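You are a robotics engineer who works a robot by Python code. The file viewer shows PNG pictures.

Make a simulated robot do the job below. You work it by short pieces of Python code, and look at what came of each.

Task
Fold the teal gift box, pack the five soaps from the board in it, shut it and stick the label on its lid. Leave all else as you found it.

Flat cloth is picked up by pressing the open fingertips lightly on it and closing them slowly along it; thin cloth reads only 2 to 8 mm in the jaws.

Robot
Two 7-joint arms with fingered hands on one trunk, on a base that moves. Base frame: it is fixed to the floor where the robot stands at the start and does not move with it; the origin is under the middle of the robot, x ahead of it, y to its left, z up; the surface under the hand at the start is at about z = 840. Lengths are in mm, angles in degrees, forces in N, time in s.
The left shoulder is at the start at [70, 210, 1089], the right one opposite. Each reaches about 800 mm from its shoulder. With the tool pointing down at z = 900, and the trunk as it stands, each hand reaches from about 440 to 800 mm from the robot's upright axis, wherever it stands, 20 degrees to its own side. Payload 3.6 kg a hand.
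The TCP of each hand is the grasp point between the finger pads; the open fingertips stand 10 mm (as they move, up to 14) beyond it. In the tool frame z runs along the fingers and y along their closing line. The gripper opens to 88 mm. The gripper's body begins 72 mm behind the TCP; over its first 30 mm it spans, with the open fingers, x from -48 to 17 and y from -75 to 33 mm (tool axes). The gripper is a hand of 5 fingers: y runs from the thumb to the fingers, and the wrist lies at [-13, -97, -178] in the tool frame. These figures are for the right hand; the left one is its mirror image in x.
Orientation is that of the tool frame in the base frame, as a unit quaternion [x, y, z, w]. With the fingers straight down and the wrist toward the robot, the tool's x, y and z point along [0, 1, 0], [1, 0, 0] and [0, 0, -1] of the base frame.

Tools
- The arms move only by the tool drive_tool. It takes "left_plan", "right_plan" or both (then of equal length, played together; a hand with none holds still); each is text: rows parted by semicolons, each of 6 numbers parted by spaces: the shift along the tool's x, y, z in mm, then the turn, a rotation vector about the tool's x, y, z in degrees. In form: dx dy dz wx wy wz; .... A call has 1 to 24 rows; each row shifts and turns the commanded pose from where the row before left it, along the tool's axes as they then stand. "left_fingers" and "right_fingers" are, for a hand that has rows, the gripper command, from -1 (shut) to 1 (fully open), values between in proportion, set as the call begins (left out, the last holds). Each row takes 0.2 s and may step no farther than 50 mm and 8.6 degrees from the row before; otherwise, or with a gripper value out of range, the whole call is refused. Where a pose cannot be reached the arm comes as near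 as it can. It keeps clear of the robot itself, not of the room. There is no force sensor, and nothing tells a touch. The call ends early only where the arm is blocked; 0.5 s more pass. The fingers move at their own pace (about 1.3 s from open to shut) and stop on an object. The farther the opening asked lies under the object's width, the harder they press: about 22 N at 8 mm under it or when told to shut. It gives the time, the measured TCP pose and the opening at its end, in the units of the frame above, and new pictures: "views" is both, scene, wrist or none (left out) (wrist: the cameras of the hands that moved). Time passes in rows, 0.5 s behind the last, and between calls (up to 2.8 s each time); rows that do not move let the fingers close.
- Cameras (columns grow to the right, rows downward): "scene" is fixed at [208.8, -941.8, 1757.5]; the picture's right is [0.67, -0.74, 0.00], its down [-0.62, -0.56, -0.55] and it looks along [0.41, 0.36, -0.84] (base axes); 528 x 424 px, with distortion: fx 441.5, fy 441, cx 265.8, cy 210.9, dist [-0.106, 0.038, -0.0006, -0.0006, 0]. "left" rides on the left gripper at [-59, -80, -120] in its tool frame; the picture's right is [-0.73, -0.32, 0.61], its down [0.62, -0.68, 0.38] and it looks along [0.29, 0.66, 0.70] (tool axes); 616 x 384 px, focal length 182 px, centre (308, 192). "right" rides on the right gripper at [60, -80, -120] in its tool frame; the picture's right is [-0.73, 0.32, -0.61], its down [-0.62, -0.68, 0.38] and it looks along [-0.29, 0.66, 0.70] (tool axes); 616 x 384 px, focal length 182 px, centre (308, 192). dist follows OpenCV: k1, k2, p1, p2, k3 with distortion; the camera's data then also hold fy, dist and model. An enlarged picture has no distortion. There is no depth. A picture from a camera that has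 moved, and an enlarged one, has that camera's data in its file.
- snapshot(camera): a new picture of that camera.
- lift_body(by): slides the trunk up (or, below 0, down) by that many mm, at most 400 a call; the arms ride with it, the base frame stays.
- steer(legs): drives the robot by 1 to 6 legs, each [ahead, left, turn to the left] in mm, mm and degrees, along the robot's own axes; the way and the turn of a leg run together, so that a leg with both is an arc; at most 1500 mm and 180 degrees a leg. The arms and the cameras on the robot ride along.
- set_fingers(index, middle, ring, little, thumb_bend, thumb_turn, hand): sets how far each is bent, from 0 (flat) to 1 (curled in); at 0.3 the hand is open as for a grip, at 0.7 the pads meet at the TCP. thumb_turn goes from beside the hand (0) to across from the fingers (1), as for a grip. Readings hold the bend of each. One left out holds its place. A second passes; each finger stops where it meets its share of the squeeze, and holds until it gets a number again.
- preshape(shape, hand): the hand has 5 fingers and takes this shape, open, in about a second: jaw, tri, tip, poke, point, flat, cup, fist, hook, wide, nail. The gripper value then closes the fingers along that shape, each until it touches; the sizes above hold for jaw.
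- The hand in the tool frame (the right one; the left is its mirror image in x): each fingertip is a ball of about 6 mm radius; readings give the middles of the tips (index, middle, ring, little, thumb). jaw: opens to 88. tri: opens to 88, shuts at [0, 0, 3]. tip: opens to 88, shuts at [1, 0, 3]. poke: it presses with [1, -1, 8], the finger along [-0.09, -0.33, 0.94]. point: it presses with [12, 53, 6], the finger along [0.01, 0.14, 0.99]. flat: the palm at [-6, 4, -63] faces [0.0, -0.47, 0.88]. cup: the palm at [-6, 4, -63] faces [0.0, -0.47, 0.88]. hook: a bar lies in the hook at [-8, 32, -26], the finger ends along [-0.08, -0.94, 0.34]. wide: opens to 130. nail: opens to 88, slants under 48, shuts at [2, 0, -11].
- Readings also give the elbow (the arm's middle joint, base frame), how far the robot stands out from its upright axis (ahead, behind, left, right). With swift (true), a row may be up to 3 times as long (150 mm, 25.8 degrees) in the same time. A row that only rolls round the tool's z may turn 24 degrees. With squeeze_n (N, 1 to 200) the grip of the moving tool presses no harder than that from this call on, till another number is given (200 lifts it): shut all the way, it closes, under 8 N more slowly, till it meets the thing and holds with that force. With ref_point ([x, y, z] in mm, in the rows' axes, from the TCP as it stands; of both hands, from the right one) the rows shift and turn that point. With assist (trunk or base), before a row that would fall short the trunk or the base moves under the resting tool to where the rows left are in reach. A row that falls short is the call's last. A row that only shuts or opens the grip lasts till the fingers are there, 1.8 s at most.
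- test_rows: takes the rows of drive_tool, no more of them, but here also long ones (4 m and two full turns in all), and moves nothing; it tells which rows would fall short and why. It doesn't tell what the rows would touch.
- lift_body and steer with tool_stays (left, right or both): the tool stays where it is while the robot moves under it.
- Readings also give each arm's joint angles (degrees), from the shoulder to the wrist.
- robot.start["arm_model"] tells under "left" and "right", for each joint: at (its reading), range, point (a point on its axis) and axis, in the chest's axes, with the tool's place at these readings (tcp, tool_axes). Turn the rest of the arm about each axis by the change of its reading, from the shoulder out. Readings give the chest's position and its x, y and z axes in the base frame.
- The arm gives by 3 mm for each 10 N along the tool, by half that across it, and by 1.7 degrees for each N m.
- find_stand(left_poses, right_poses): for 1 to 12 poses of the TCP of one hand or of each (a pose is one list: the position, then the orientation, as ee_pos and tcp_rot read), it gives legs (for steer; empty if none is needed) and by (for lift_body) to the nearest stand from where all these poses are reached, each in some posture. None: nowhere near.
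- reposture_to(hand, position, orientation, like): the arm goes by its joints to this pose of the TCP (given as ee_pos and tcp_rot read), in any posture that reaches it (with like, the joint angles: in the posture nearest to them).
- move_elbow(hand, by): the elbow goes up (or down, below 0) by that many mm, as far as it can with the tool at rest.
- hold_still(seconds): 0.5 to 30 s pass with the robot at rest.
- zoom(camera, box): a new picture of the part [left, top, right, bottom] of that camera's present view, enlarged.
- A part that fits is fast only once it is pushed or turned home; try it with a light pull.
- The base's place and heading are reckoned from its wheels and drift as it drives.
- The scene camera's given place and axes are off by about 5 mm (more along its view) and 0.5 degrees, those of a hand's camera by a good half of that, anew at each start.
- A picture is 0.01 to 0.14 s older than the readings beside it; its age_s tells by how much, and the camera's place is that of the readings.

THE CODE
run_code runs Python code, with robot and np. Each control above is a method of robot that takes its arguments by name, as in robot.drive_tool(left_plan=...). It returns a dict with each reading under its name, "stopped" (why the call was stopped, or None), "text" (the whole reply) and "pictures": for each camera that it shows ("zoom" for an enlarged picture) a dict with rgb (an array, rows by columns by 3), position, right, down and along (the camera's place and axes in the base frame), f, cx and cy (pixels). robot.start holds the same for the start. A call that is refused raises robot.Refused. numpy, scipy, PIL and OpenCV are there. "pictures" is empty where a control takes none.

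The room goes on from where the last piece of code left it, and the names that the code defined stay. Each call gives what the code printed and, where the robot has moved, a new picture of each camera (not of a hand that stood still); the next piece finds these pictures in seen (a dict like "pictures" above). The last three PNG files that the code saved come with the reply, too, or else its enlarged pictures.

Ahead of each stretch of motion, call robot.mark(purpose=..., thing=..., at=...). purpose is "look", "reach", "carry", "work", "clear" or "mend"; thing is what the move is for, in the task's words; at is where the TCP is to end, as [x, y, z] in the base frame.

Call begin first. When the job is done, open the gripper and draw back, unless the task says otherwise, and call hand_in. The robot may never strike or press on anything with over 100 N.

Request:
begin()

```text
The code runs in /workdir/runs/start0.
t: 0.0
left_ee_pos: [568.2, 11.8, 1017.5]
left_tcp_rot: [0.707, 0.708, 0.0, -0.001]
left_opening: 87.7
left_shape: jaw
left_bend: [0.3, 0.3, 0.3, 0.3, 0.3, 0.97]
left_fingertips: [[-6.3, 49.1, 2.2], [8.3, 50.2, 2.4], [23.2, 50.1, -0.7], [36.3, 48.4, -16.1], [-0.1, -50.4, 1.0]]
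left_joint angles: [108.1, 21.1, -93.6, 93.3, 71.5, -80.9, 74.3]
left_elbow: [352.6, 297.4, 1180.9]
right_ee_pos: [397.8, -416.5, 995.3]
right_tcp_rot: [0.707, 0.707, -0.001, -0.002]
right_opening: 87.6
right_shape: jaw
right_bend: [0.3, 0.3, 0.3, 0.3, 0.3, 0.97]
right_fingertips: [[4.7, 48.8, 1.9], [-9.2, 50.6, 2.9], [-22.7, 49.9, -0.2], [-35.7, 47.6, -15.8], [0.2, -50.8, 1.3]]
right_joint angles: [32.0, 121.0, -32.8, 125.3, 99.2, -42.7, 23.2]
right_elbow: [15.9, -483.4, 1225.9]
trunk travel left (down, up): [-625.0, 315.0]
robot x, y, heading: [-1.0, -2.0, -0.1]
stands out: [632.0, 267.0, 353.0, 554.0]
chest position: [2.3, -0.9, 1088.2]
chest axes: [[1.0, 0.0, -0.0022], [0.0, 1.0, 0.0013], [0.0022, -0.0013, 1.0]]
at 0 s; pictures: scene, right, left
```

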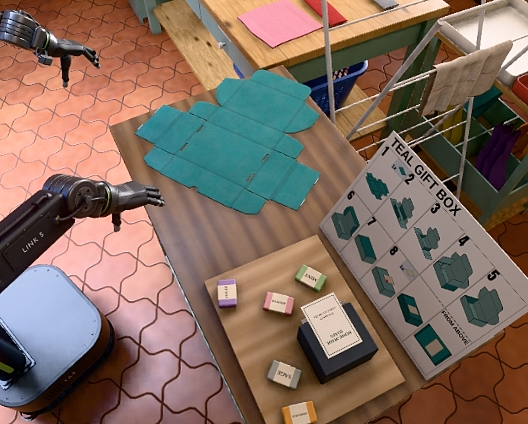

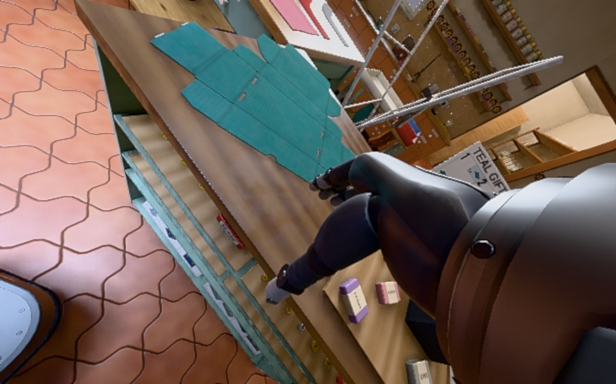

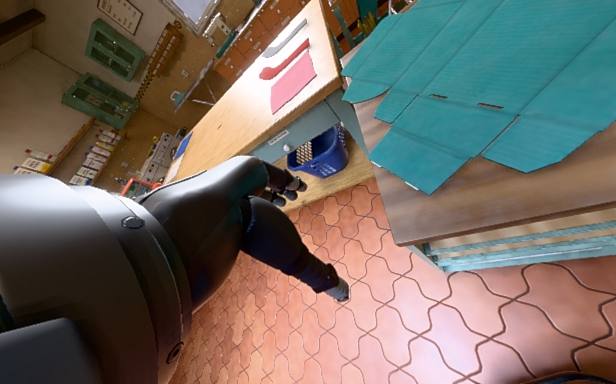

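```python
import pickle
from PIL import Image
print(robot.start.keys())
print(robot.start['arm_model'])
for k,v in robot.start['pictures'].items():
    print(k,{a:(b if a!='rgb' else b.shape) for a,b in v.items()})
z=robot.zoom(camera='scene',box=[315,125,528,385])
print({a:(b if a!='rgb' else b.shape) for a,b in z['pictures']['zoom'].items()})
z1=robot.zoom(camera='scene',box=[125,55,335,225])
z2=robot.zoom(camera='scene',box=[195,230,410,424])
```

```text
dict_keys(['stopped', 'text', 't', 'left_ee_pos', 'left_tcp_rot', 'left_opening', 'left_shape', 'left_bend', 'left_fingertips', 'left_joint angles', 'left_elbow', 'right_ee_pos', 'right_tcp_rot', 'right_opening', 'right_shape', 'right_bend', 'right_fingertips', 'right_joint angles', 'right_elbow', 'trunk travel left (down, up)', 'robot x, y, heading', 'stands out', 'chest position', 'chest axes', 'pictures', 'arm_model'])
{'left': {'at': [108.05, 21.09, -93.61, 93.33, 71.51, -80.89, 74.31], 'range': [[-66.0, 170.0], [-23.0, 147.0], [-147.0, 147.0], [2.0, 144.0], [-164.0, 164.0], [-81.0, 81.0], [-172.0, 172.0]], 'point': [[67.6, 143.8, 0.1], [67.6, 211.7, 0.0], [149.2, 244.9, 26.8], [350.1, 295.1, 90.7], [405.2, 215.4, 102.6], [466.4, 27.2, 109.8], [499.6, 27.2, 66.0]], 'axis': [[0.0, -1.0, 0.0013], [-0.3119, 0.0012, 0.9501], [-0.8865, -0.3602, -0.2906], [0.2898, 0.0576, -0.9554], [-0.3088, 0.9504, -0.0364], [-0.7673, -0.2716, -0.581], [-0.6039, 0.001, 0.7971]], 'slides': [False, False, False, False, False, False, False], 'tcp': [563.7, 14.4, -67.7], 'tool_axes': [[-0.0004, 1.0, -0.0015], [1.0, 0.0004, 0.0026], [0.0026, -0.0015, -1.0]]}, 'right': {'at': [31.97, 121.04, -32.82, 125.28, 99.23, -42.67, 23.18], 'range': [[-66.0, 170.0], [-23.0, 147.0], [-147.0, 147.0], [2.0, 144.0], [-164.0, 164.0], [-81.0, 81.0], [-172.0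, 172.0]], 'point': [[67.6, -140.9, 0.5], [67.6, -208.9, 0.6], [42.4, -287.7, 40.9], [11.5, -479.7, 136.5], [108.8, -479.9, 128.3], [295.1, -427.1, 86.8], [328.3, -427.2, 43.0]], 'axis': [[0.0, -1.0, 0.0013], [-0.8472, -0.0007, -0.5313], [-0.274, -0.8562, 0.438], [0.0767, 0.4345, 0.8974], [0.9408, 0.2664, -0.2094], [0.3135, -0.9189, 0.2394], [0.6046, -0.0012, -0.7966]], 'slides': [False, False, False, False, False, False, False], 'tcp': [392.6, -414.8, -90.7], 'tool_axes': [[0.0001, 1.0, -0.0015], [1.0, 0.0, 0.0034], [0.0034, -0.0015, -1.0]]}}
scene {'position': array([ 208.8, -941.8, 1757.5]), 'right': array([ 0.669 , -0.7432,  0.    ]), 'down': array([-0.6231, -0.5609, -0.5451]), 'along': array([ 0.4052,  0.3647, -0.8383]), 'f': 441.5, 'cx': 265.8, 'cy': 210.9, 'fy': 441.0, 'dist': array([-0.106 ,  0.038 , -0.0006, -0.0006,  0.    ]), 'model': 'radial', 'age_s': 0.101, 'rgb': (424, 528, 3)}
right {'position': array([ 316.9, -358.9, 1115.7]), 'right': array([ 0.3227, -0.7271,  0.606 ]), 'down': array([-0.6817, -0.6228, -0.3842]), 'along': array([ 0.6567, -0.2891, -0.6965]), 'f': 181.5, 'cx': 308.0, 'cy': 192.0, 'age_s': 0.041, 'rgb': (384, 616, 3)}
left {'position': array([ 488.8,  -47.7, 1138.5]), 'right': array([-0.3257, -0.7244, -0.6077]), 'down': array([-0.6814,  0.6254, -0.3803]), 'along': array([ 0.6554,  0.2902, -0.6973]), 'f': 181.5, 'cx': 308.0, 'cy': 192.0, 'age_s': 0.019, 'rgb': (384, 616, 3)}
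{'position': array([ 208.8, -941.8, 1757.5]), 'right': array([ 0.669 , -0.7432,  0.    ]), 'down': array([-0.6231, -0.5609, -0.5451]), 'along': array([ 0.4052,  0.3647, -0.8383]), 'f': 688.1, 'cx': 86.1, 'cy': 139.1, 'age_s': 0.101, 'rgb': (425, 528, 3)}
at 0 s; pictures: 002_zoom.png, 003_zoom.png, 004_zoom.png
```

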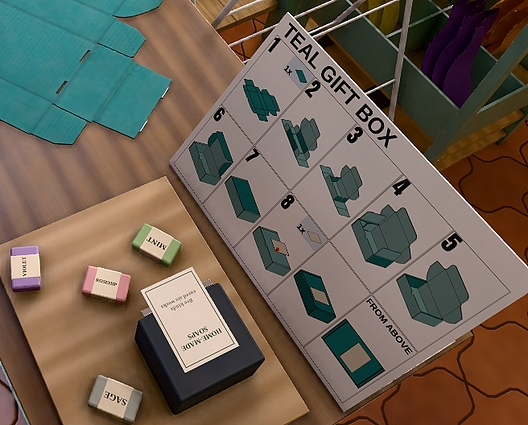

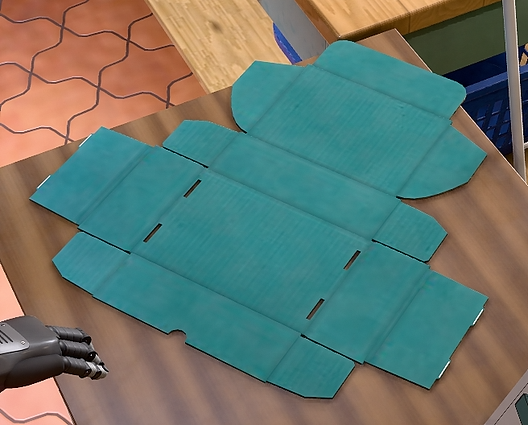

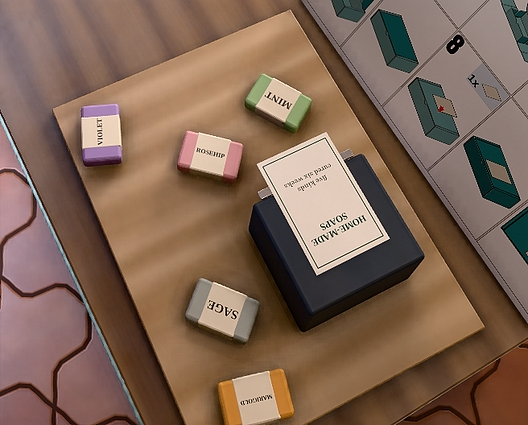

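```python
import cv2
from scipy.spatial.transform import Rotation as R
def proj(cam,P):
    P=np.atleast_2d(np.array(P,float)); d=P-cam['position']
    x=d@cam['right']; y=d@cam['down']; z=d@cam['along']
    x=x/z;y=y/z
    if 'dist' in cam and cam['dist'] is not None:
        k1,k2,p1,p2,k3=cam['dist']; r2=x*x+y*y; s=1+k1*r2+k2*r2**2+k3*r2**3
        x,y=x*s+2*p1*x*y+p2*(r2+2*x*x), y*s+p1*(r2+2*y*y)+2*p2*x*y
    u=np.stack([cam['f']*x+cam['cx'],cam.get('fy',cam['f'])*y+cam['cy']],1)
    u[z<=0]=-1e4
    return u
def ray(cam,u,v):
    x=(u-cam['cx'])/cam['f'];y=(v-cam['cy'])/cam.get('fy',cam['f'])
    if 'dist' in cam and cam['dist'] is not None:
        K=np.array([[cam['f'],0,cam['cx']],[0,cam.get('fy',cam['f']),cam['cy']],[0,0,1]])
        x,y=cv2.undistortPoints(np.array([[[u,v]]],float),K,np.array(cam['dist']))[0,0]
    d=cam['right']*x+cam['down']*y+cam['along']; return d/np.linalg.norm(d)
def onz(cam,u,v,z):
    d=ray(cam,u,v); return cam['position']+d*(z-cam['position'][2])/d[2]
def tri(obs):
    A=np.zeros((3,3));b=np.zeros(3)
    for cam,u,v in obs:
        d=ray(cam,u,v);M=np.eye(3)-np.outer(d,d);A+=M;b+=M@cam['position']
    P=np.linalg.solve(A,b)
    return P,[np.round(proj(c,P)[0]-[u,v],1) for c,u,v in obs]
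def zoom(cam,box): return robot.zoom(camera=cam,box=[int(b) for b in box])['pictures']['zoom']
def save(img,name,s=1):
    im=Image.fromarray(np.ascontiguousarray(img).astype(np.uint8))
    if s!=1: im=im.resize((int(im.width*s),int(im.height*s)),Image.LANCZOS)
    im.save(name)
# mosaic onto plane
def plane_view(cams,O,ex,ey,w,h,res):
    # image col along ex, row along ey
    cc,rr=np.meshgrid(np.arange(int(w/res)),np.arange(int(h/res)))
    P=np.array(O,float)+cc[...,None]*res*np.array(ex,float)+rr[...,None]*res*np.array(ey,float)
    out=np.zeros(cc.shape+(3,),np.uint8);best=np.full(cc.shape,-1e9)
    for cam in cams:
        U=proj(cam,P.reshape(-1,3)).reshape(cc.shape+(2,)).astype(np.float32)
        H,W=cam['rgb'].shape[:2]
        m=np.minimum(np.minimum(U[...,0],W-1-U[...,0]),np.minimum(U[...,1],H-1-U[...,1]))
        im=cv2.remap(cam['rgb'],U[...,0],U[...,1],cv2.INTER_CUBIC)
        sel=(m>0)&(m>best); out[sel]=im[sel];best[sel]=m[sel]
    return out
sc0=robot.start['pictures']['scene']
zs=[]
for x0 in (315,375,435):
    for y0 in (125,175,225,275,320):
        zs.append(zoom('scene',[x0,y0,x0+88,y0+70]))
# sheet corners
bl=onz(sc0,319.5,226,840); br=onz(sc0,427,379,840)
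print(bl,br)
ex=(br-bl)/np.linalg.norm(br-bl)
# top-left: ray where (P-bl).ex=0
d=ray(sc0,392,131);t=((bl-sc0['position'])@ex)/(d@ex);tl=sc0['position']+t*d;print(tl)
ey=(bl-tl)/np.linalg.norm(bl-tl)
img=plane_view(zs,tl-10*ex-10*ey,ex,ey,np.linalg.norm(br-bl)+20,np.linalg.norm(bl-tl)+20,0.3)
save(img,'sheet.png');print(img.shape)
```

```text
[ 706.99776471 -668.92833052  840.        ] [  568.13799979 -1059.63875815   840.        ]
[ 843.00755642 -717.26665571 1100.75262851]
(1060, 1448, 3)
at 0 s; pictures: sheet.png
```

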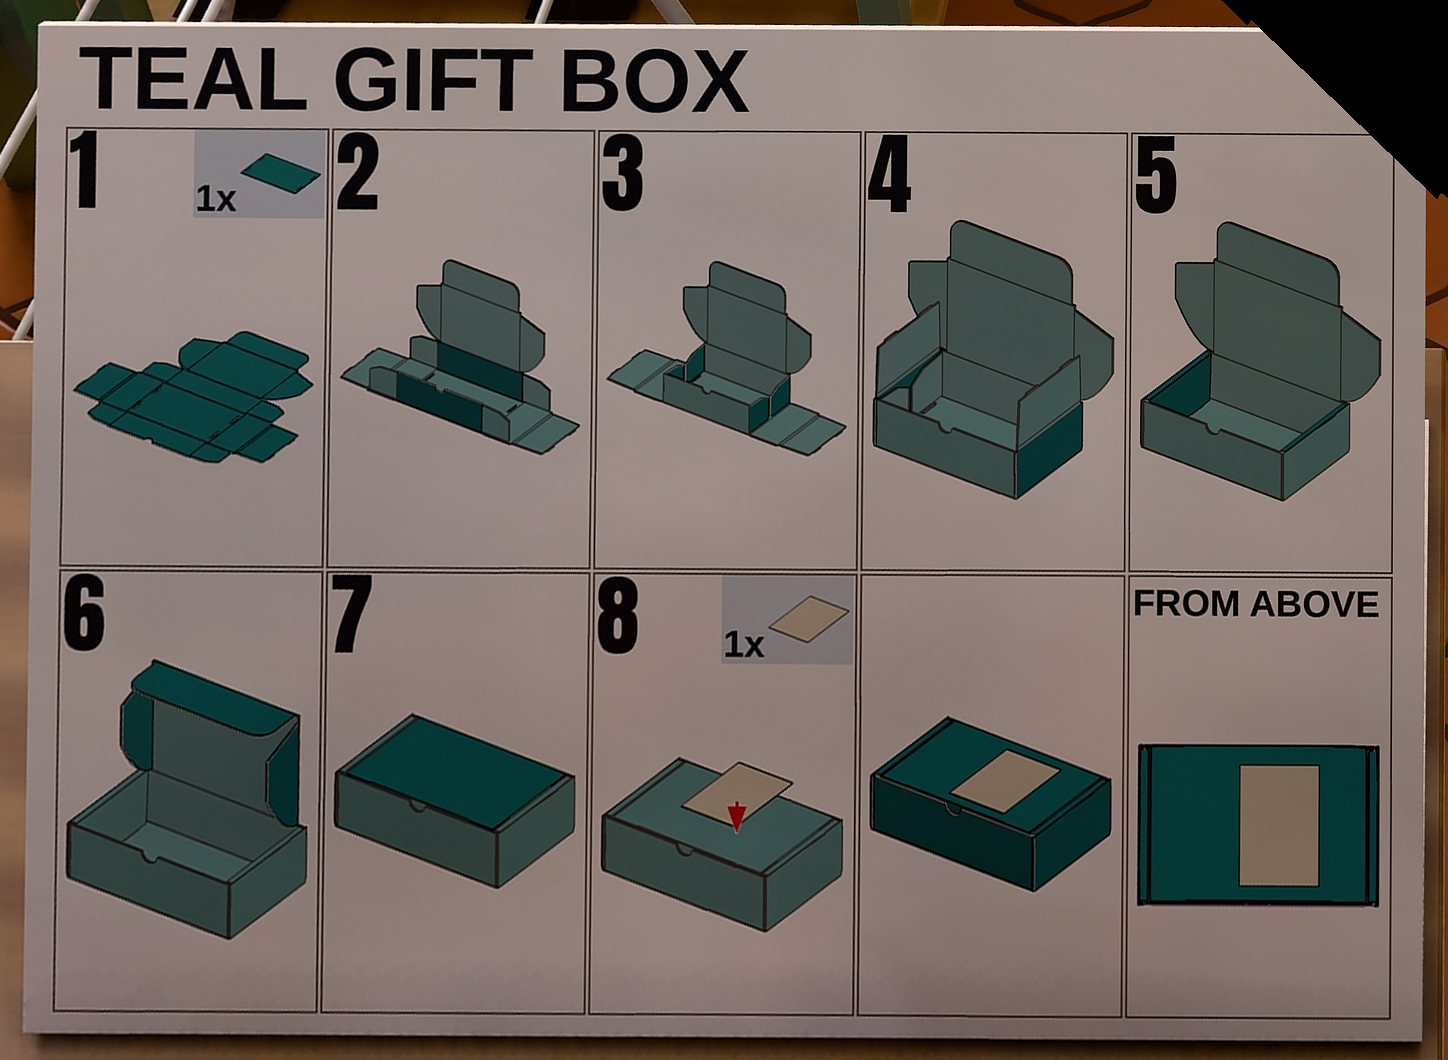

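```python
def tiles(cam,box,w=88,h=70,ov=14):
    out=[]
    H,W=(424,528) if cam=='scene' else (384,616)
    x=box[0]
    while True:
        y=box[1]
        while True:
            xx=max(0,min(x,W-w));yy=max(0,min(y,H-h))
            out.append(zoom(cam,[xx,yy,xx+w,yy+h]))
            if y+h>=box[3]:break
            y+=h-ov
        if x+w>=box[2]:break
        x+=w-ov
    return out
from PIL import ImageDraw
def topview(cams,x0,x1,y0,y1,z,res,name,step=50):
    img=plane_view(cams,[x1,y1,z],[0,-1,0],[-1,0,0],y1-y0,x1-x0,res)
    im=Image.fromarray(img);d=ImageDraw.Draw(im)
    for x in range(int(np.ceil(x0/step))*step,int(x1)+1,step):
        r=(x1-x)/res; d.text((2,r),str(x),fill=(255,255,0))
        for y in range(int(np.ceil(y0/step))*step,int(y1)+1,step):
            c=(y1-y)/res; d.line([c-3,r,c+3,r],fill=(255,255,0)); d.line([c,r-3,c,r+3],fill=(255,255,0))
    for y in range(int(np.ceil(y0/step))*step,int(y1)+1,step):
        d.text(((y1-y)/res,2),str(y),fill=(255,255,0))
    im.save(name); return img
zb=tiles('scene',[105,55,345,235])
zc=tiles('scene',[195,225,420,424])
topview(zb,400,1000,-650,50,840,0.5,'top.png')
topview(zc,300,750,-1100,-550,855,0.45,'top2.png')
topview([robot.start['pictures']['left']],400,1000,-650,50,840,0.7,'top3.png');
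```

```text
at 0 s; pictures: top.png, top2.png, top3.png
```

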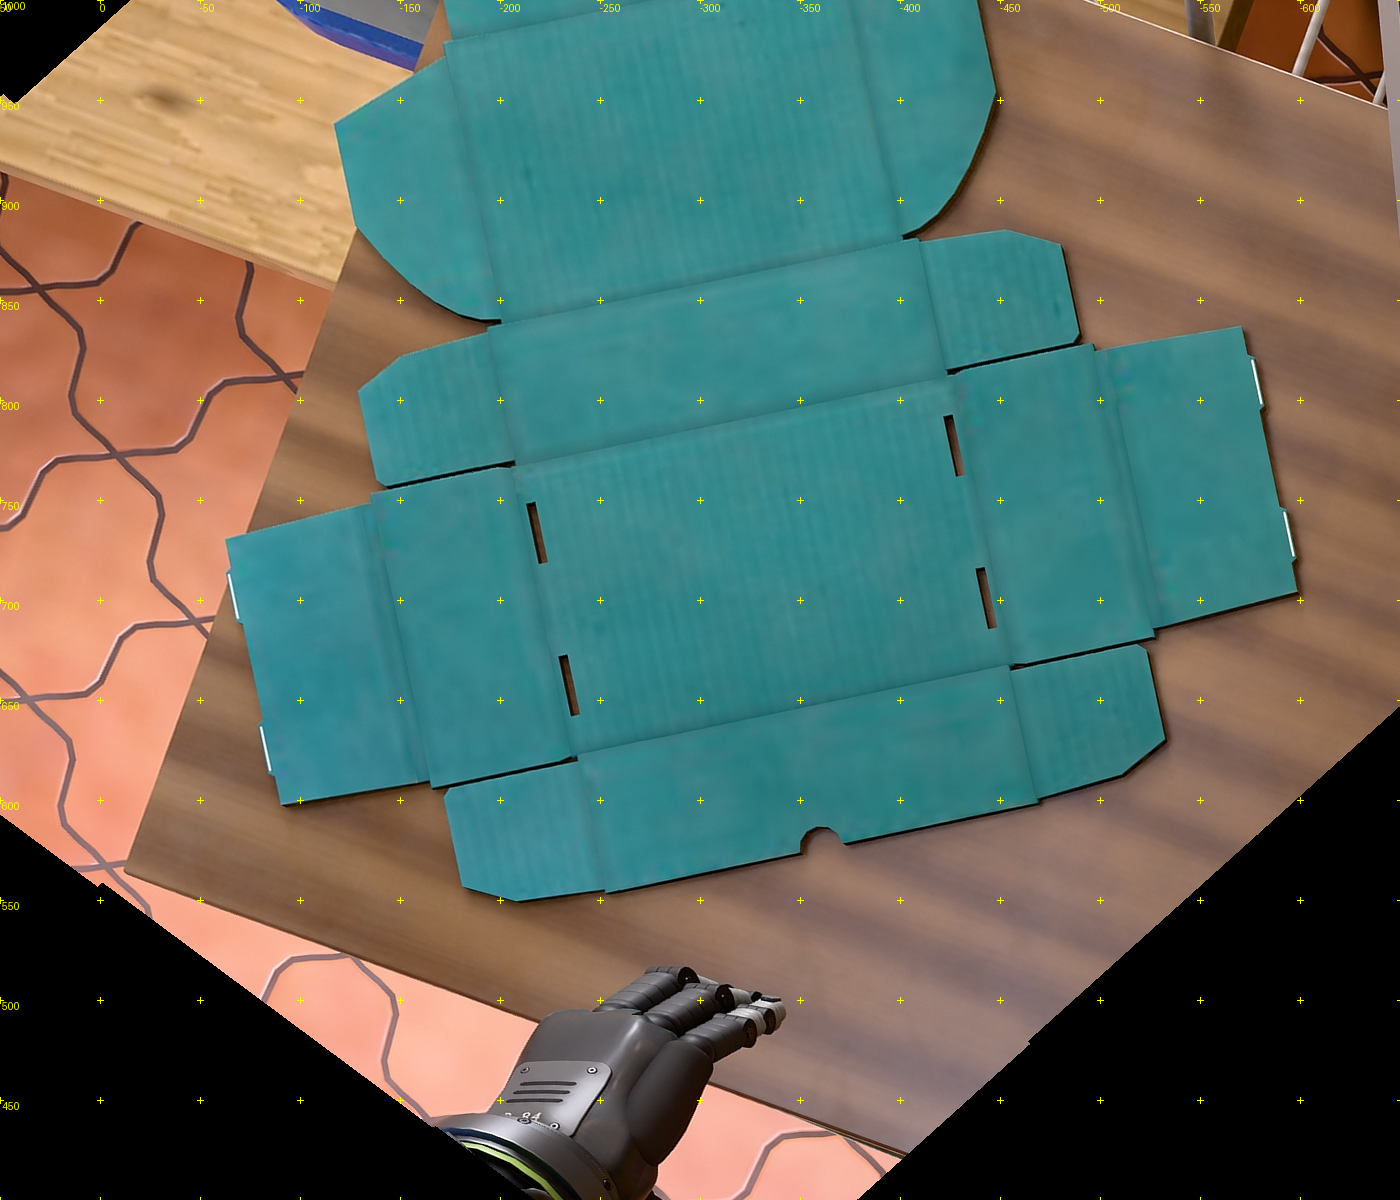

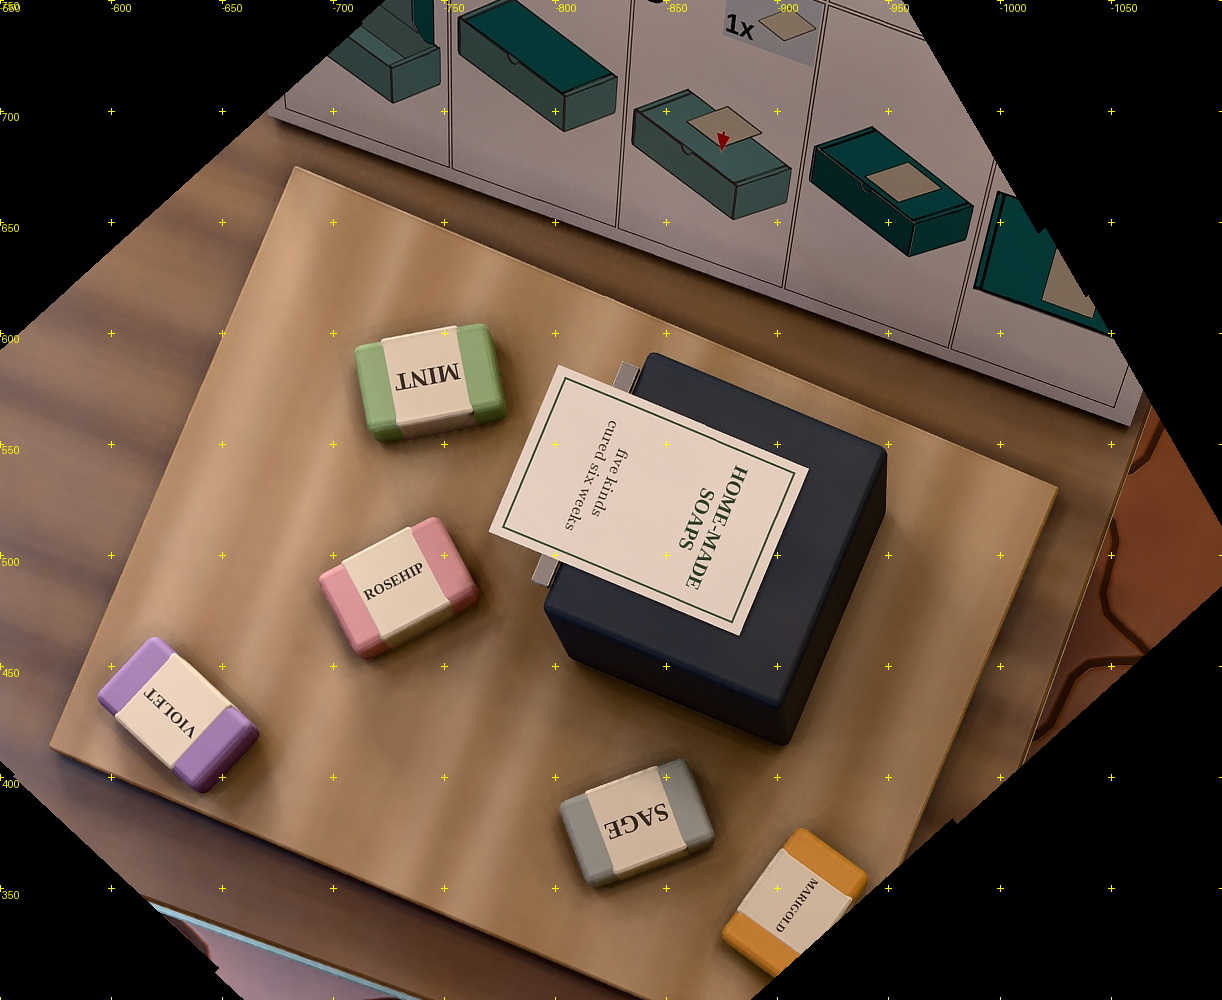

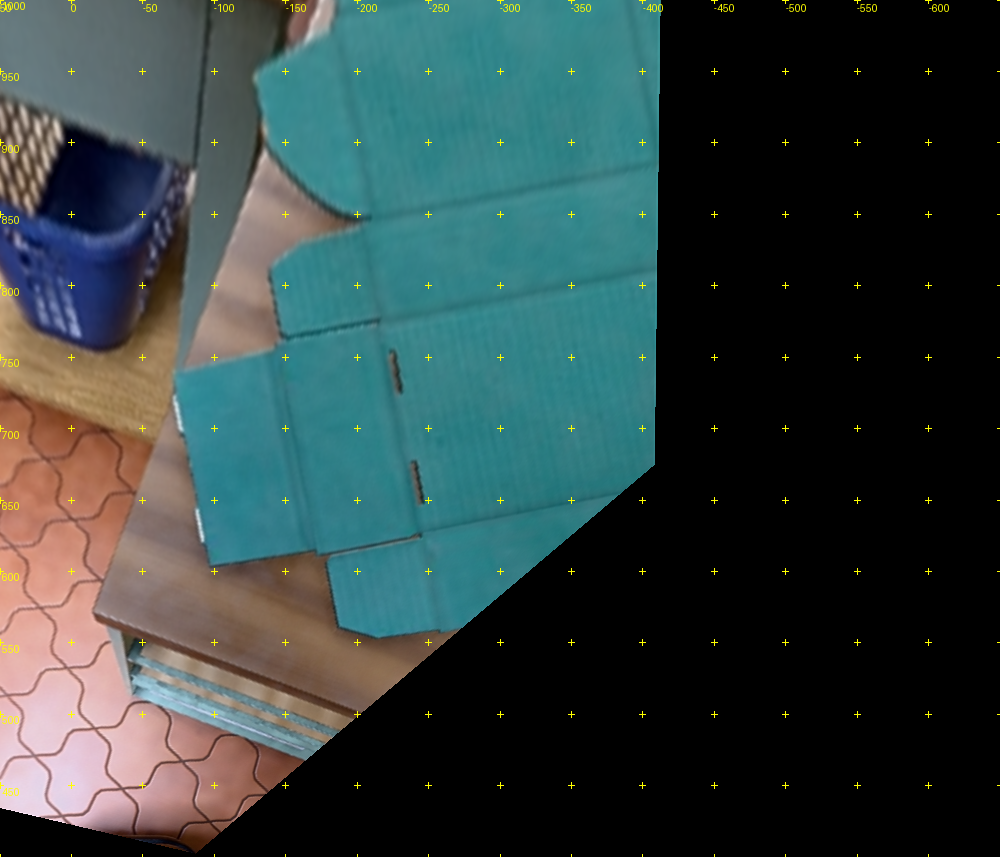

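```python
zl=tiles('left',[330,0,616,215],w=104,h=65,ov=14)
zr=tiles('right',[135,10,375,200],w=104,h=65,ov=14)
def stitch(cams,base,box,s,name):
    # virtual undistorted pinhole view
    cc,rr=np.meshgrid(np.arange(int((box[2]-box[0])*s)),np.arange(int((box[3]-box[1])*s)))
    x=(box[0]+cc/s-base['cx'])/base['f'];y=(box[1]+rr/s-base['cy'])/base['f']
    P=base['position']+500*(x[...,None]*base['right']+y[...,None]*base['down']+base['along'])
    out=np.zeros(cc.shape+(3,),np.uint8);best=np.full(cc.shape,-1e9)
    for cam in cams:
        U=proj(cam,P.reshape(-1,3)).reshape(cc.shape+(2,)).astype(np.float32)
        H,W=cam['rgb'].shape[:2]
        m=np.minimum(np.minimum(U[...,0],W-1-U[...,0]),np.minimum(U[...,1],H-1-U[...,1]))
        im=cv2.remap(cam['rgb'],U[...,0],U[...,1],cv2.INTER_CUBIC)
        sel=(m>0)&(m>best); out[sel]=im[sel];best[sel]=m[sel]
    v=dict(position=base['position'],right=base['right'],down=base['down'],along=base['along'],f=base['f']*s,cx=(base['cx']-box[0])*s,cy=(base['cy']-box[1])*s,rgb=out)
    if name: save(out,name)
    return v
L0=stitch(zl,robot.start['pictures']['left'],[330,0,616,215],5,'l.png')
R0=stitch(zr,robot.start['pictures']['right'],[135,10,375,200],5,'r.png')
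zh=tiles('scene',[0,0,170,250])
S0h=stitch(zh,sc0,[-15,-5,170,250],5,'h.png')
print({a:(b if a!='rgb' else b.shape) for a,b in zl[0].items()})
```

```text
{'position': array([ 488.8,  -47.7, 1138.5]), 'right': array([-0.3257, -0.7244, -0.6077]), 'down': array([-0.6814,  0.6254, -0.3803]), 'along': array([ 0.6554,  0.2902, -0.6973]), 'f': 1072.0, 'cx': -129.2, 'cy': 1134.3, 'age_s': 0.019, 'rgb': (384, 616, 3)}
at 0 s; pictures: l.png, r.png, h.png
```

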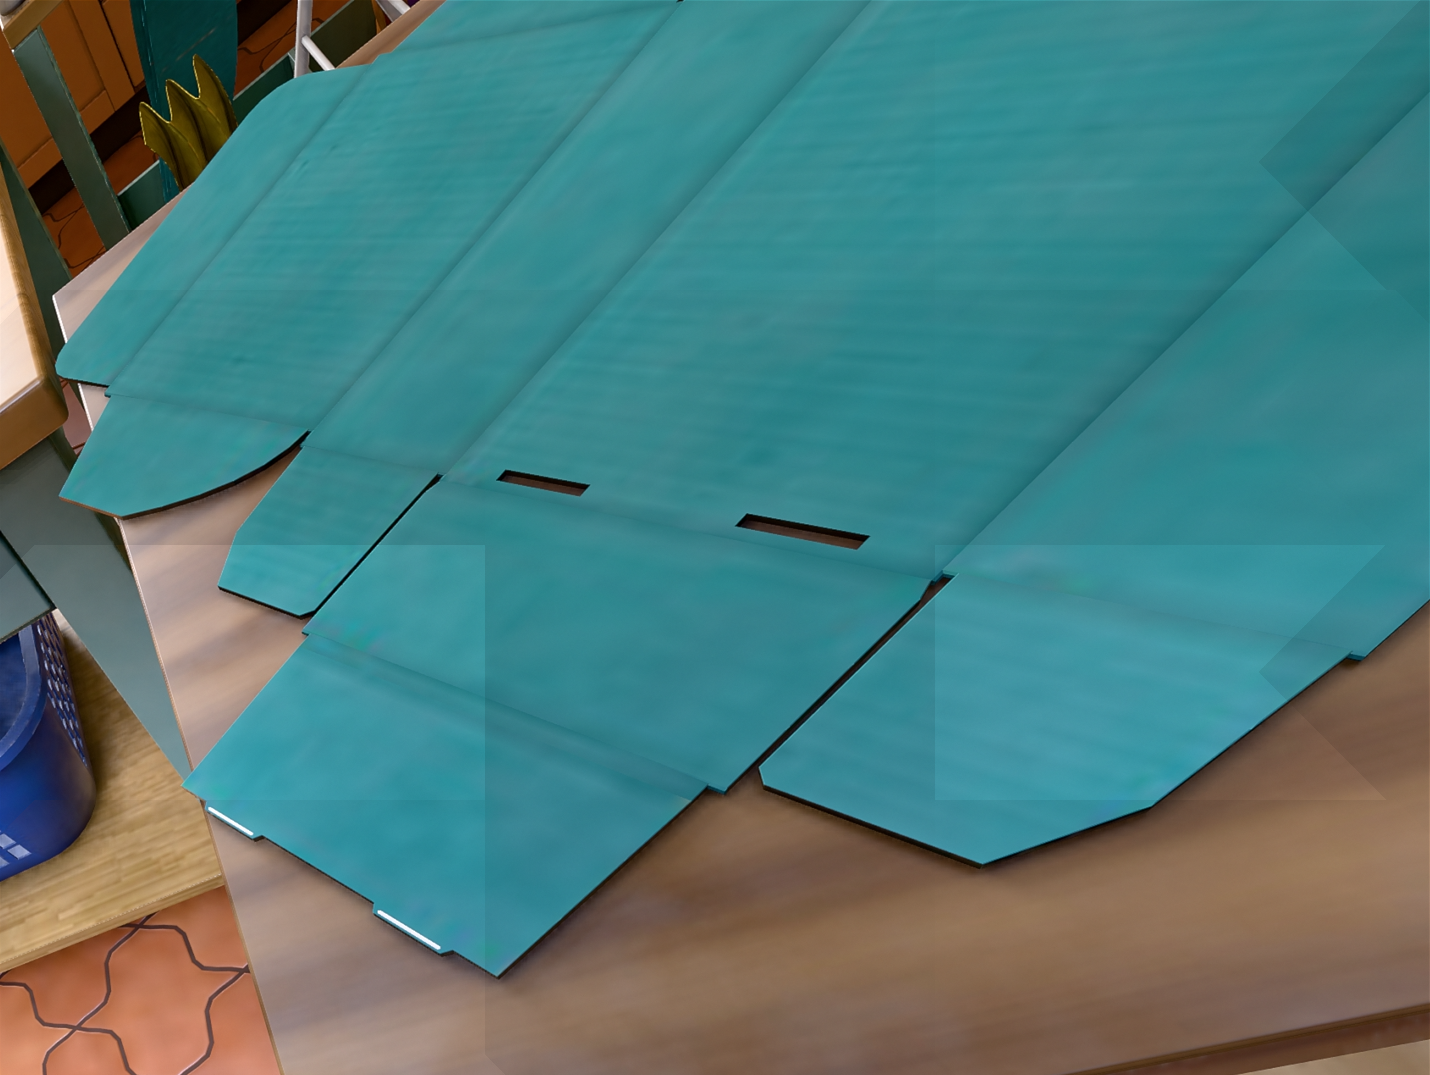

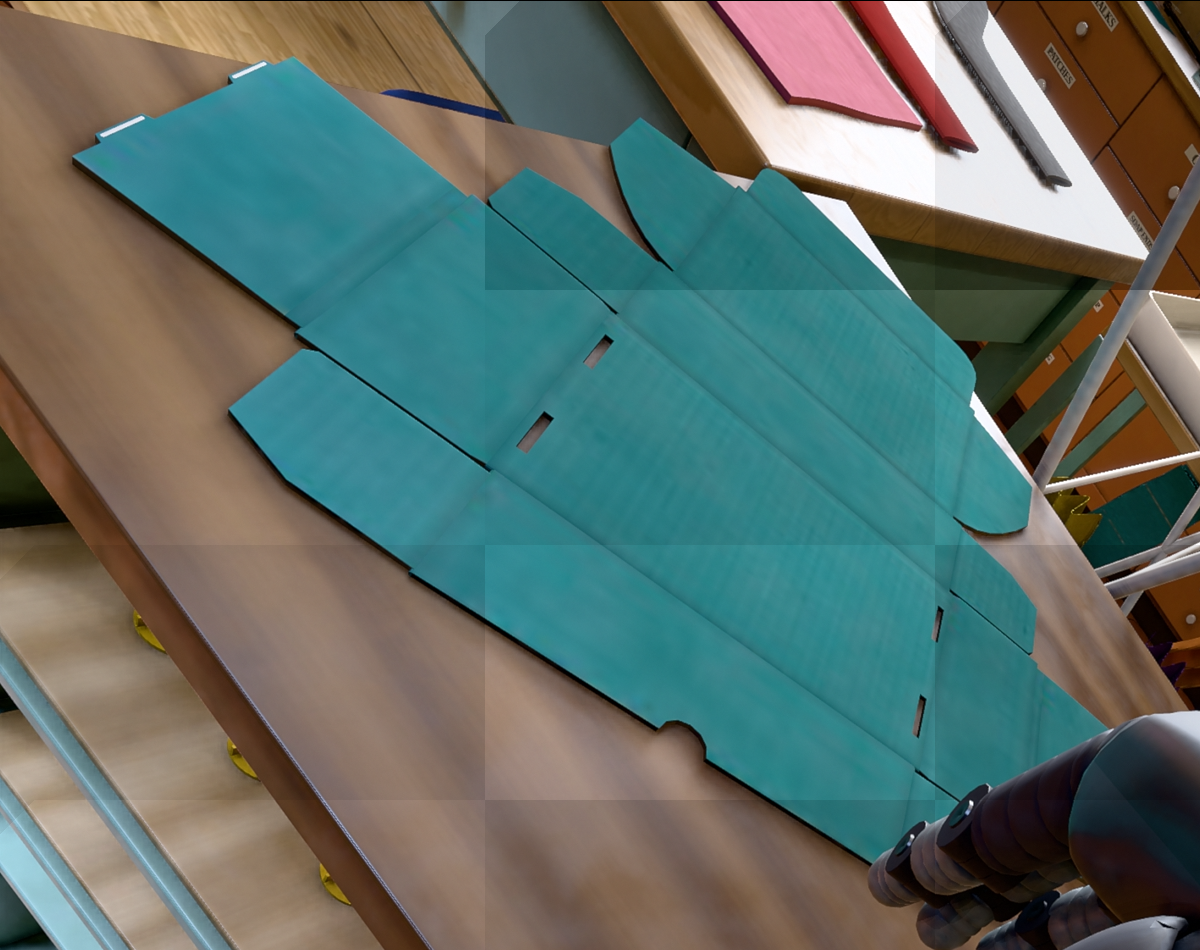

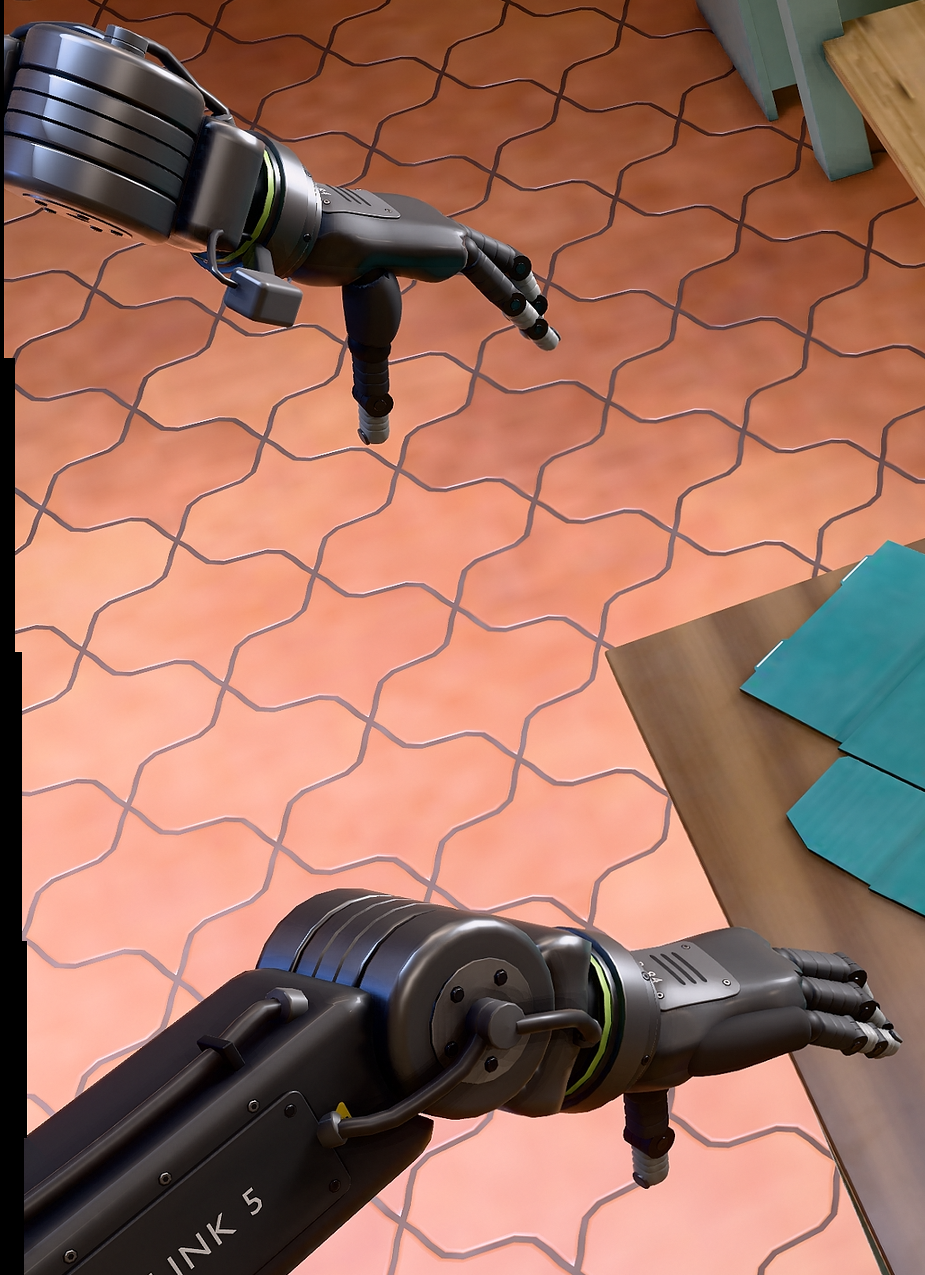

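```python
def tv(c,r,x1=1000,y1=50,res=0.5,z=840): return np.array([x1-r*res,y1-c*res,z])
F={'A':((498,974),(73,157),(281,805)),'B':((183,787),(295,57),(225,539)),'C':((982,863),(229,410),(462,885)),
'D':((1153,804),(286,479),(516,901)),'E':((1364,656),(410,572),(606,892)),'F':((60,495),(640,118),(334,125)),
'G':((218,586),(527,168),(358,391)),'H':((724,791),(296,334),(432,788)),'s1':((870,536),(516,446),(579,714)),'s2':((506,470),(613,339),(535,502))}
for k,(l,r,t) in F.items():
    s=proj(sc0,tv(*t))[0]
    P,e=tri([(L0,*l),(R0,*r)]);P2,e2=tri([(L0,*l),(R0,*r),(sc0,*s)])
    print(k,P.round(1),e,'|',P2.round(1),e2,tv(*t))
# arm model
AM=robot.start['arm_model']
def fk(side,q,chest=None):
    m=AM[side];T=np.eye(4);pts=[];axs=[]
    for i in range(7):
        p=np.array(m['point'][i]);a=np.array(m['axis'][i]);a=a/np.linalg.norm(a)
        pts.append(T[:3,:3]@p+T[:3,3]);axs.append(T[:3,:3]@a)
        Rm=R.from_rotvec(a*np.radians(q[i]-m['at'][i])).as_matrix()
        A=np.eye(4);A[:3,:3]=Rm;A[:3,3]=p-Rm@p;T=T@A
    pos=T[:3,:3]@np.array(m['tcp'])+T[:3,3];Rt=T[:3,:3]@np.array(m['tool_axes']).T
    return pos,Rt,np.array(pts),np.array(axs)
for s in ('left','right'):
    p,Rt,pts,axs=fk(s,[0,0,0,0,0,0,0]);print(s,p.round(),'\n',Rt.round(2),'\n',pts.round(),'\n',axs.round(2))
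    p,Rt,pts,axs=fk(s,AM[s]['at']);print(((pts-p)@Rt).round(),(axs@Rt).round(2))
```

```text
A [602.9 -97.3 840.6] [array([0.4, 1.5]), array([ 1.4, -0.3])] | [599.  -97.1 844.4] [array([8.3, 6.4]), array([ -9.9, -10.5]), array([ 1.5, -0.2])] [597.5 -90.5 840. ]
B [735.4 -70.7 841.5] [array([-0.2, -1.1]), array([-1.1,  0.1])] | [729.  -71.3 846.6] [array([4.8, 0.3]), array([ -9.1, -10.4]), array([ 1.1, -0. ])] [730.5 -62.5 840. ]
C [ 561.5 -187.6  839.4] [array([-0.2, -1. ]), array([-0.9, -0. ])] | [ 558.7 -186.3  842.9] [array([10.9,  2.9]), array([-9.9, -8.6]), array([1.3, 0.1])] [ 557.5 -181.   840. ]
D [ 553.6 -214.7  840. ] [array([-0.3, -1.5]), array([-1.2,  0.1])] | [ 550.8 -213.3  843.3] [array([13.9,  2.4]), array([-9.7, -7.2]), array([ 1.4, -0. ])] [ 549.5 -208.   840. ]
E [ 557.8 -259.4  838.8] [array([-0.8, -3.8]), array([-2.4,  0.6])] | [ 555.1 -257.5  842.4] [array([15.8, -2.1]), array([-9.5, -6.4]), array([1.2, 0.1])] [ 554. -253.  840.]
F [ 941.1 -127.3  843.2] [array([ 0. , -0.1]), array([-0.1, -0.2])] | [ 931.7 -127.1  848.3] [array([ 3.2, -1. ]), array([-4.4, -7.5]), array([0.8, 0.2])] [ 937.5 -117.   840. ]
G [ 809.3 -137.6  841.5] [array([-0.2, -1.1]), array([-0.9,  0.2])] | [ 801.9 -137.2  846.5] [array([ 4.6, -1.2]), array([-6.6, -8.1]), array([1. , 0.1])] [ 804.5 -129.   840. ]
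H [ 611.1 -172.2  839.2] [array([-0.1, -1. ]), array([-0.9,  0. ])] | [ 607.3 -171.1  843. ] [array([9.3, 2. ]), array([-9.4, -8.4]), array([ 1.3, -0.1])] [ 606. -166.  840.]
s1 [ 644.6 -244.2  843.5] [array([0.4, 1.2]), array([ 0.7, -0.4])] | [ 642.5 -243.6  844.9] [array([6.6, 2.1]), array([-2.2, -2.4]), array([ 0.6, -0.3])] [ 643.  -239.5  840. ]
s2 [ 752.8 -225.1  842.1] [array([-0.3, -2.4]), array([-1.6,  0.6])] | [ 747.5 -223.8  845.9] [array([ 6.2, -2.7]), array([-6.3, -5.1]), array([ 0.9, -0.1])] [ 749.  -217.5  840. ]
left [  40.  198. -798.] 
 [[-0.   0.8 -0.6]
 [ 1.  -0.  -0. ]
 [-0.  -0.6 -0.8]] 
 [[  68.  144.    0.]
 [  68.  212.    0.]
 [  68.  212.  -92.]
 [  97.  211. -307.]
 [  69.  211. -400.]
 [  69.  211. -598.]
 [  69.  211. -653.]] 
 [[ 0. -1.  0.]
 [ 1. -0.  0.]
 [-0.  0.  1.]
 [-0. -1.  0.]
 [-0.  0.  1.]
 [ 0. -1.  0.]
 [-0.  0.  1.]]
[[ 129. -496.  -69.]
 [ 197. -496.  -69.]
 [ 231. -414.  -96.]
 [ 281. -213. -159.]
 [ 201. -158. -171.]
 [  13.  -97. -178.]
 [  13.  -64. -134.]] [[-1.   -0.    0.  ]
 [-0.   -0.31 -0.95]
 [-0.36 -0.89  0.29]
 [ 0.06  0.29  0.96]
 [ 0.95 -0.31  0.03]
 [-0.27 -0.77  0.58]
 [ 0.   -0.6  -0.8 ]]
right [  40. -197. -798.] 
 [[-0.   0.8 -0.6]
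 [ 1.  -0.  -0. ]
 [-0.  -0.6 -0.8]] 
 [[  68. -141.    0.]
 [  68. -209.    1.]
 [  68. -209.  -91.]
 [  97. -209. -306.]
 [  69. -209. -399.]
 [  69. -210. -597.]
 [  69. -210. -652.]] 
 [[ 0. -1.  0.]
 [-1. -0. -0.]
 [ 0. -0. -1.]
 [ 0. -1.  0.]
 [ 0. -0. -1.]
 [ 0. -1.  0.]
 [ 0. -0. -1.]]
[[ 274. -325.  -93.]
 [ 206. -325.  -93.]
 [ 127. -350. -133.]
 [ -65. -380. -228.]
 [ -65. -283. -220.]
 [ -13.  -97. -178.]
 [ -13.  -64. -134.]] [[-1.    0.    0.  ]
 [ 0.   -0.85  0.53]
 [-0.86 -0.27 -0.44]
 [ 0.43  0.08 -0.9 ]
 [ 0.27  0.94  0.21]
 [-0.92  0.31 -0.24]
 [ 0.    0.6   0.8 ]]
at 0 s; pictures: none, as the robot has not moved
```

```python
zlh=tiles('left',[130,135,370,320],w=104,h=65,ov=14)
L0h=stitch(zlh,robot.start['pictures']['left'],[130,135,370,320],5,None)
def pose(r,side):
    return np.array(r[side+'_ee_pos']),R.from_quat(r[side+'_tcp_rot']).as_matrix()
def tipsw(r,side):
    p,Rm=pose(r,side);return p+np.array(r[side+'_fingertips'])@Rm.T
def draw(cam,pts,name=None,col=(255,255,0),rad=None,lines=None,img=None,s=1,labels=None):
    im=Image.fromarray(cam['rgb'] if img is None else img).copy()
    if s!=1 and img is None: im=im.resize((im.width*s,im.height*s),Image.LANCZOS)
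    d=ImageDraw.Draw(im)
    if pts is not None and len(pts):
        U=(proj(cam,pts)+0.5)*s-0.5
        for i,(u,P) in enumerate(zip(U,np.atleast_2d(pts))):
            rr=3 if rad is None else rad*cam['f']*s/((P-cam['position'])@cam['along'])
            if abs(u[0])<5000 and rr>0:
                d.ellipse([u[0]-rr,u[1]-rr,u[0]+rr,u[1]+rr],outline=col)
                if labels: d.text((u[0]+4,u[1]+2),str(labels[i]),fill=col)
    for ln in (lines or []):
        ln=np.array(ln,float)
        pp=np.concatenate([np.linspace(ln[i],ln[i+1],8) for i in range(len(ln)-1)])
        U=(proj(cam,pp)+0.5)*s-0.5
        for i in range(len(U)-1):
            if abs(U[i]).max()<5000 and abs(U[i+1]).max()<5000: d.line([*U[i],*U[i+1]],fill=col)
    if name: im.save(name)
    return np.array(im)
draw(L0h,tipsw(robot.start,'left'),'a.png',rad=6)
draw(S0h,np.vstack([tipsw(robot.start,'left'),tipsw(robot.start,'right')]),'b.png',rad=6)
topview([sc0],-200,1300,-1300,400,840,1.5,'c.png',step=100);
```

```text
at 0 s; pictures: a.png, b.png, c.png
```

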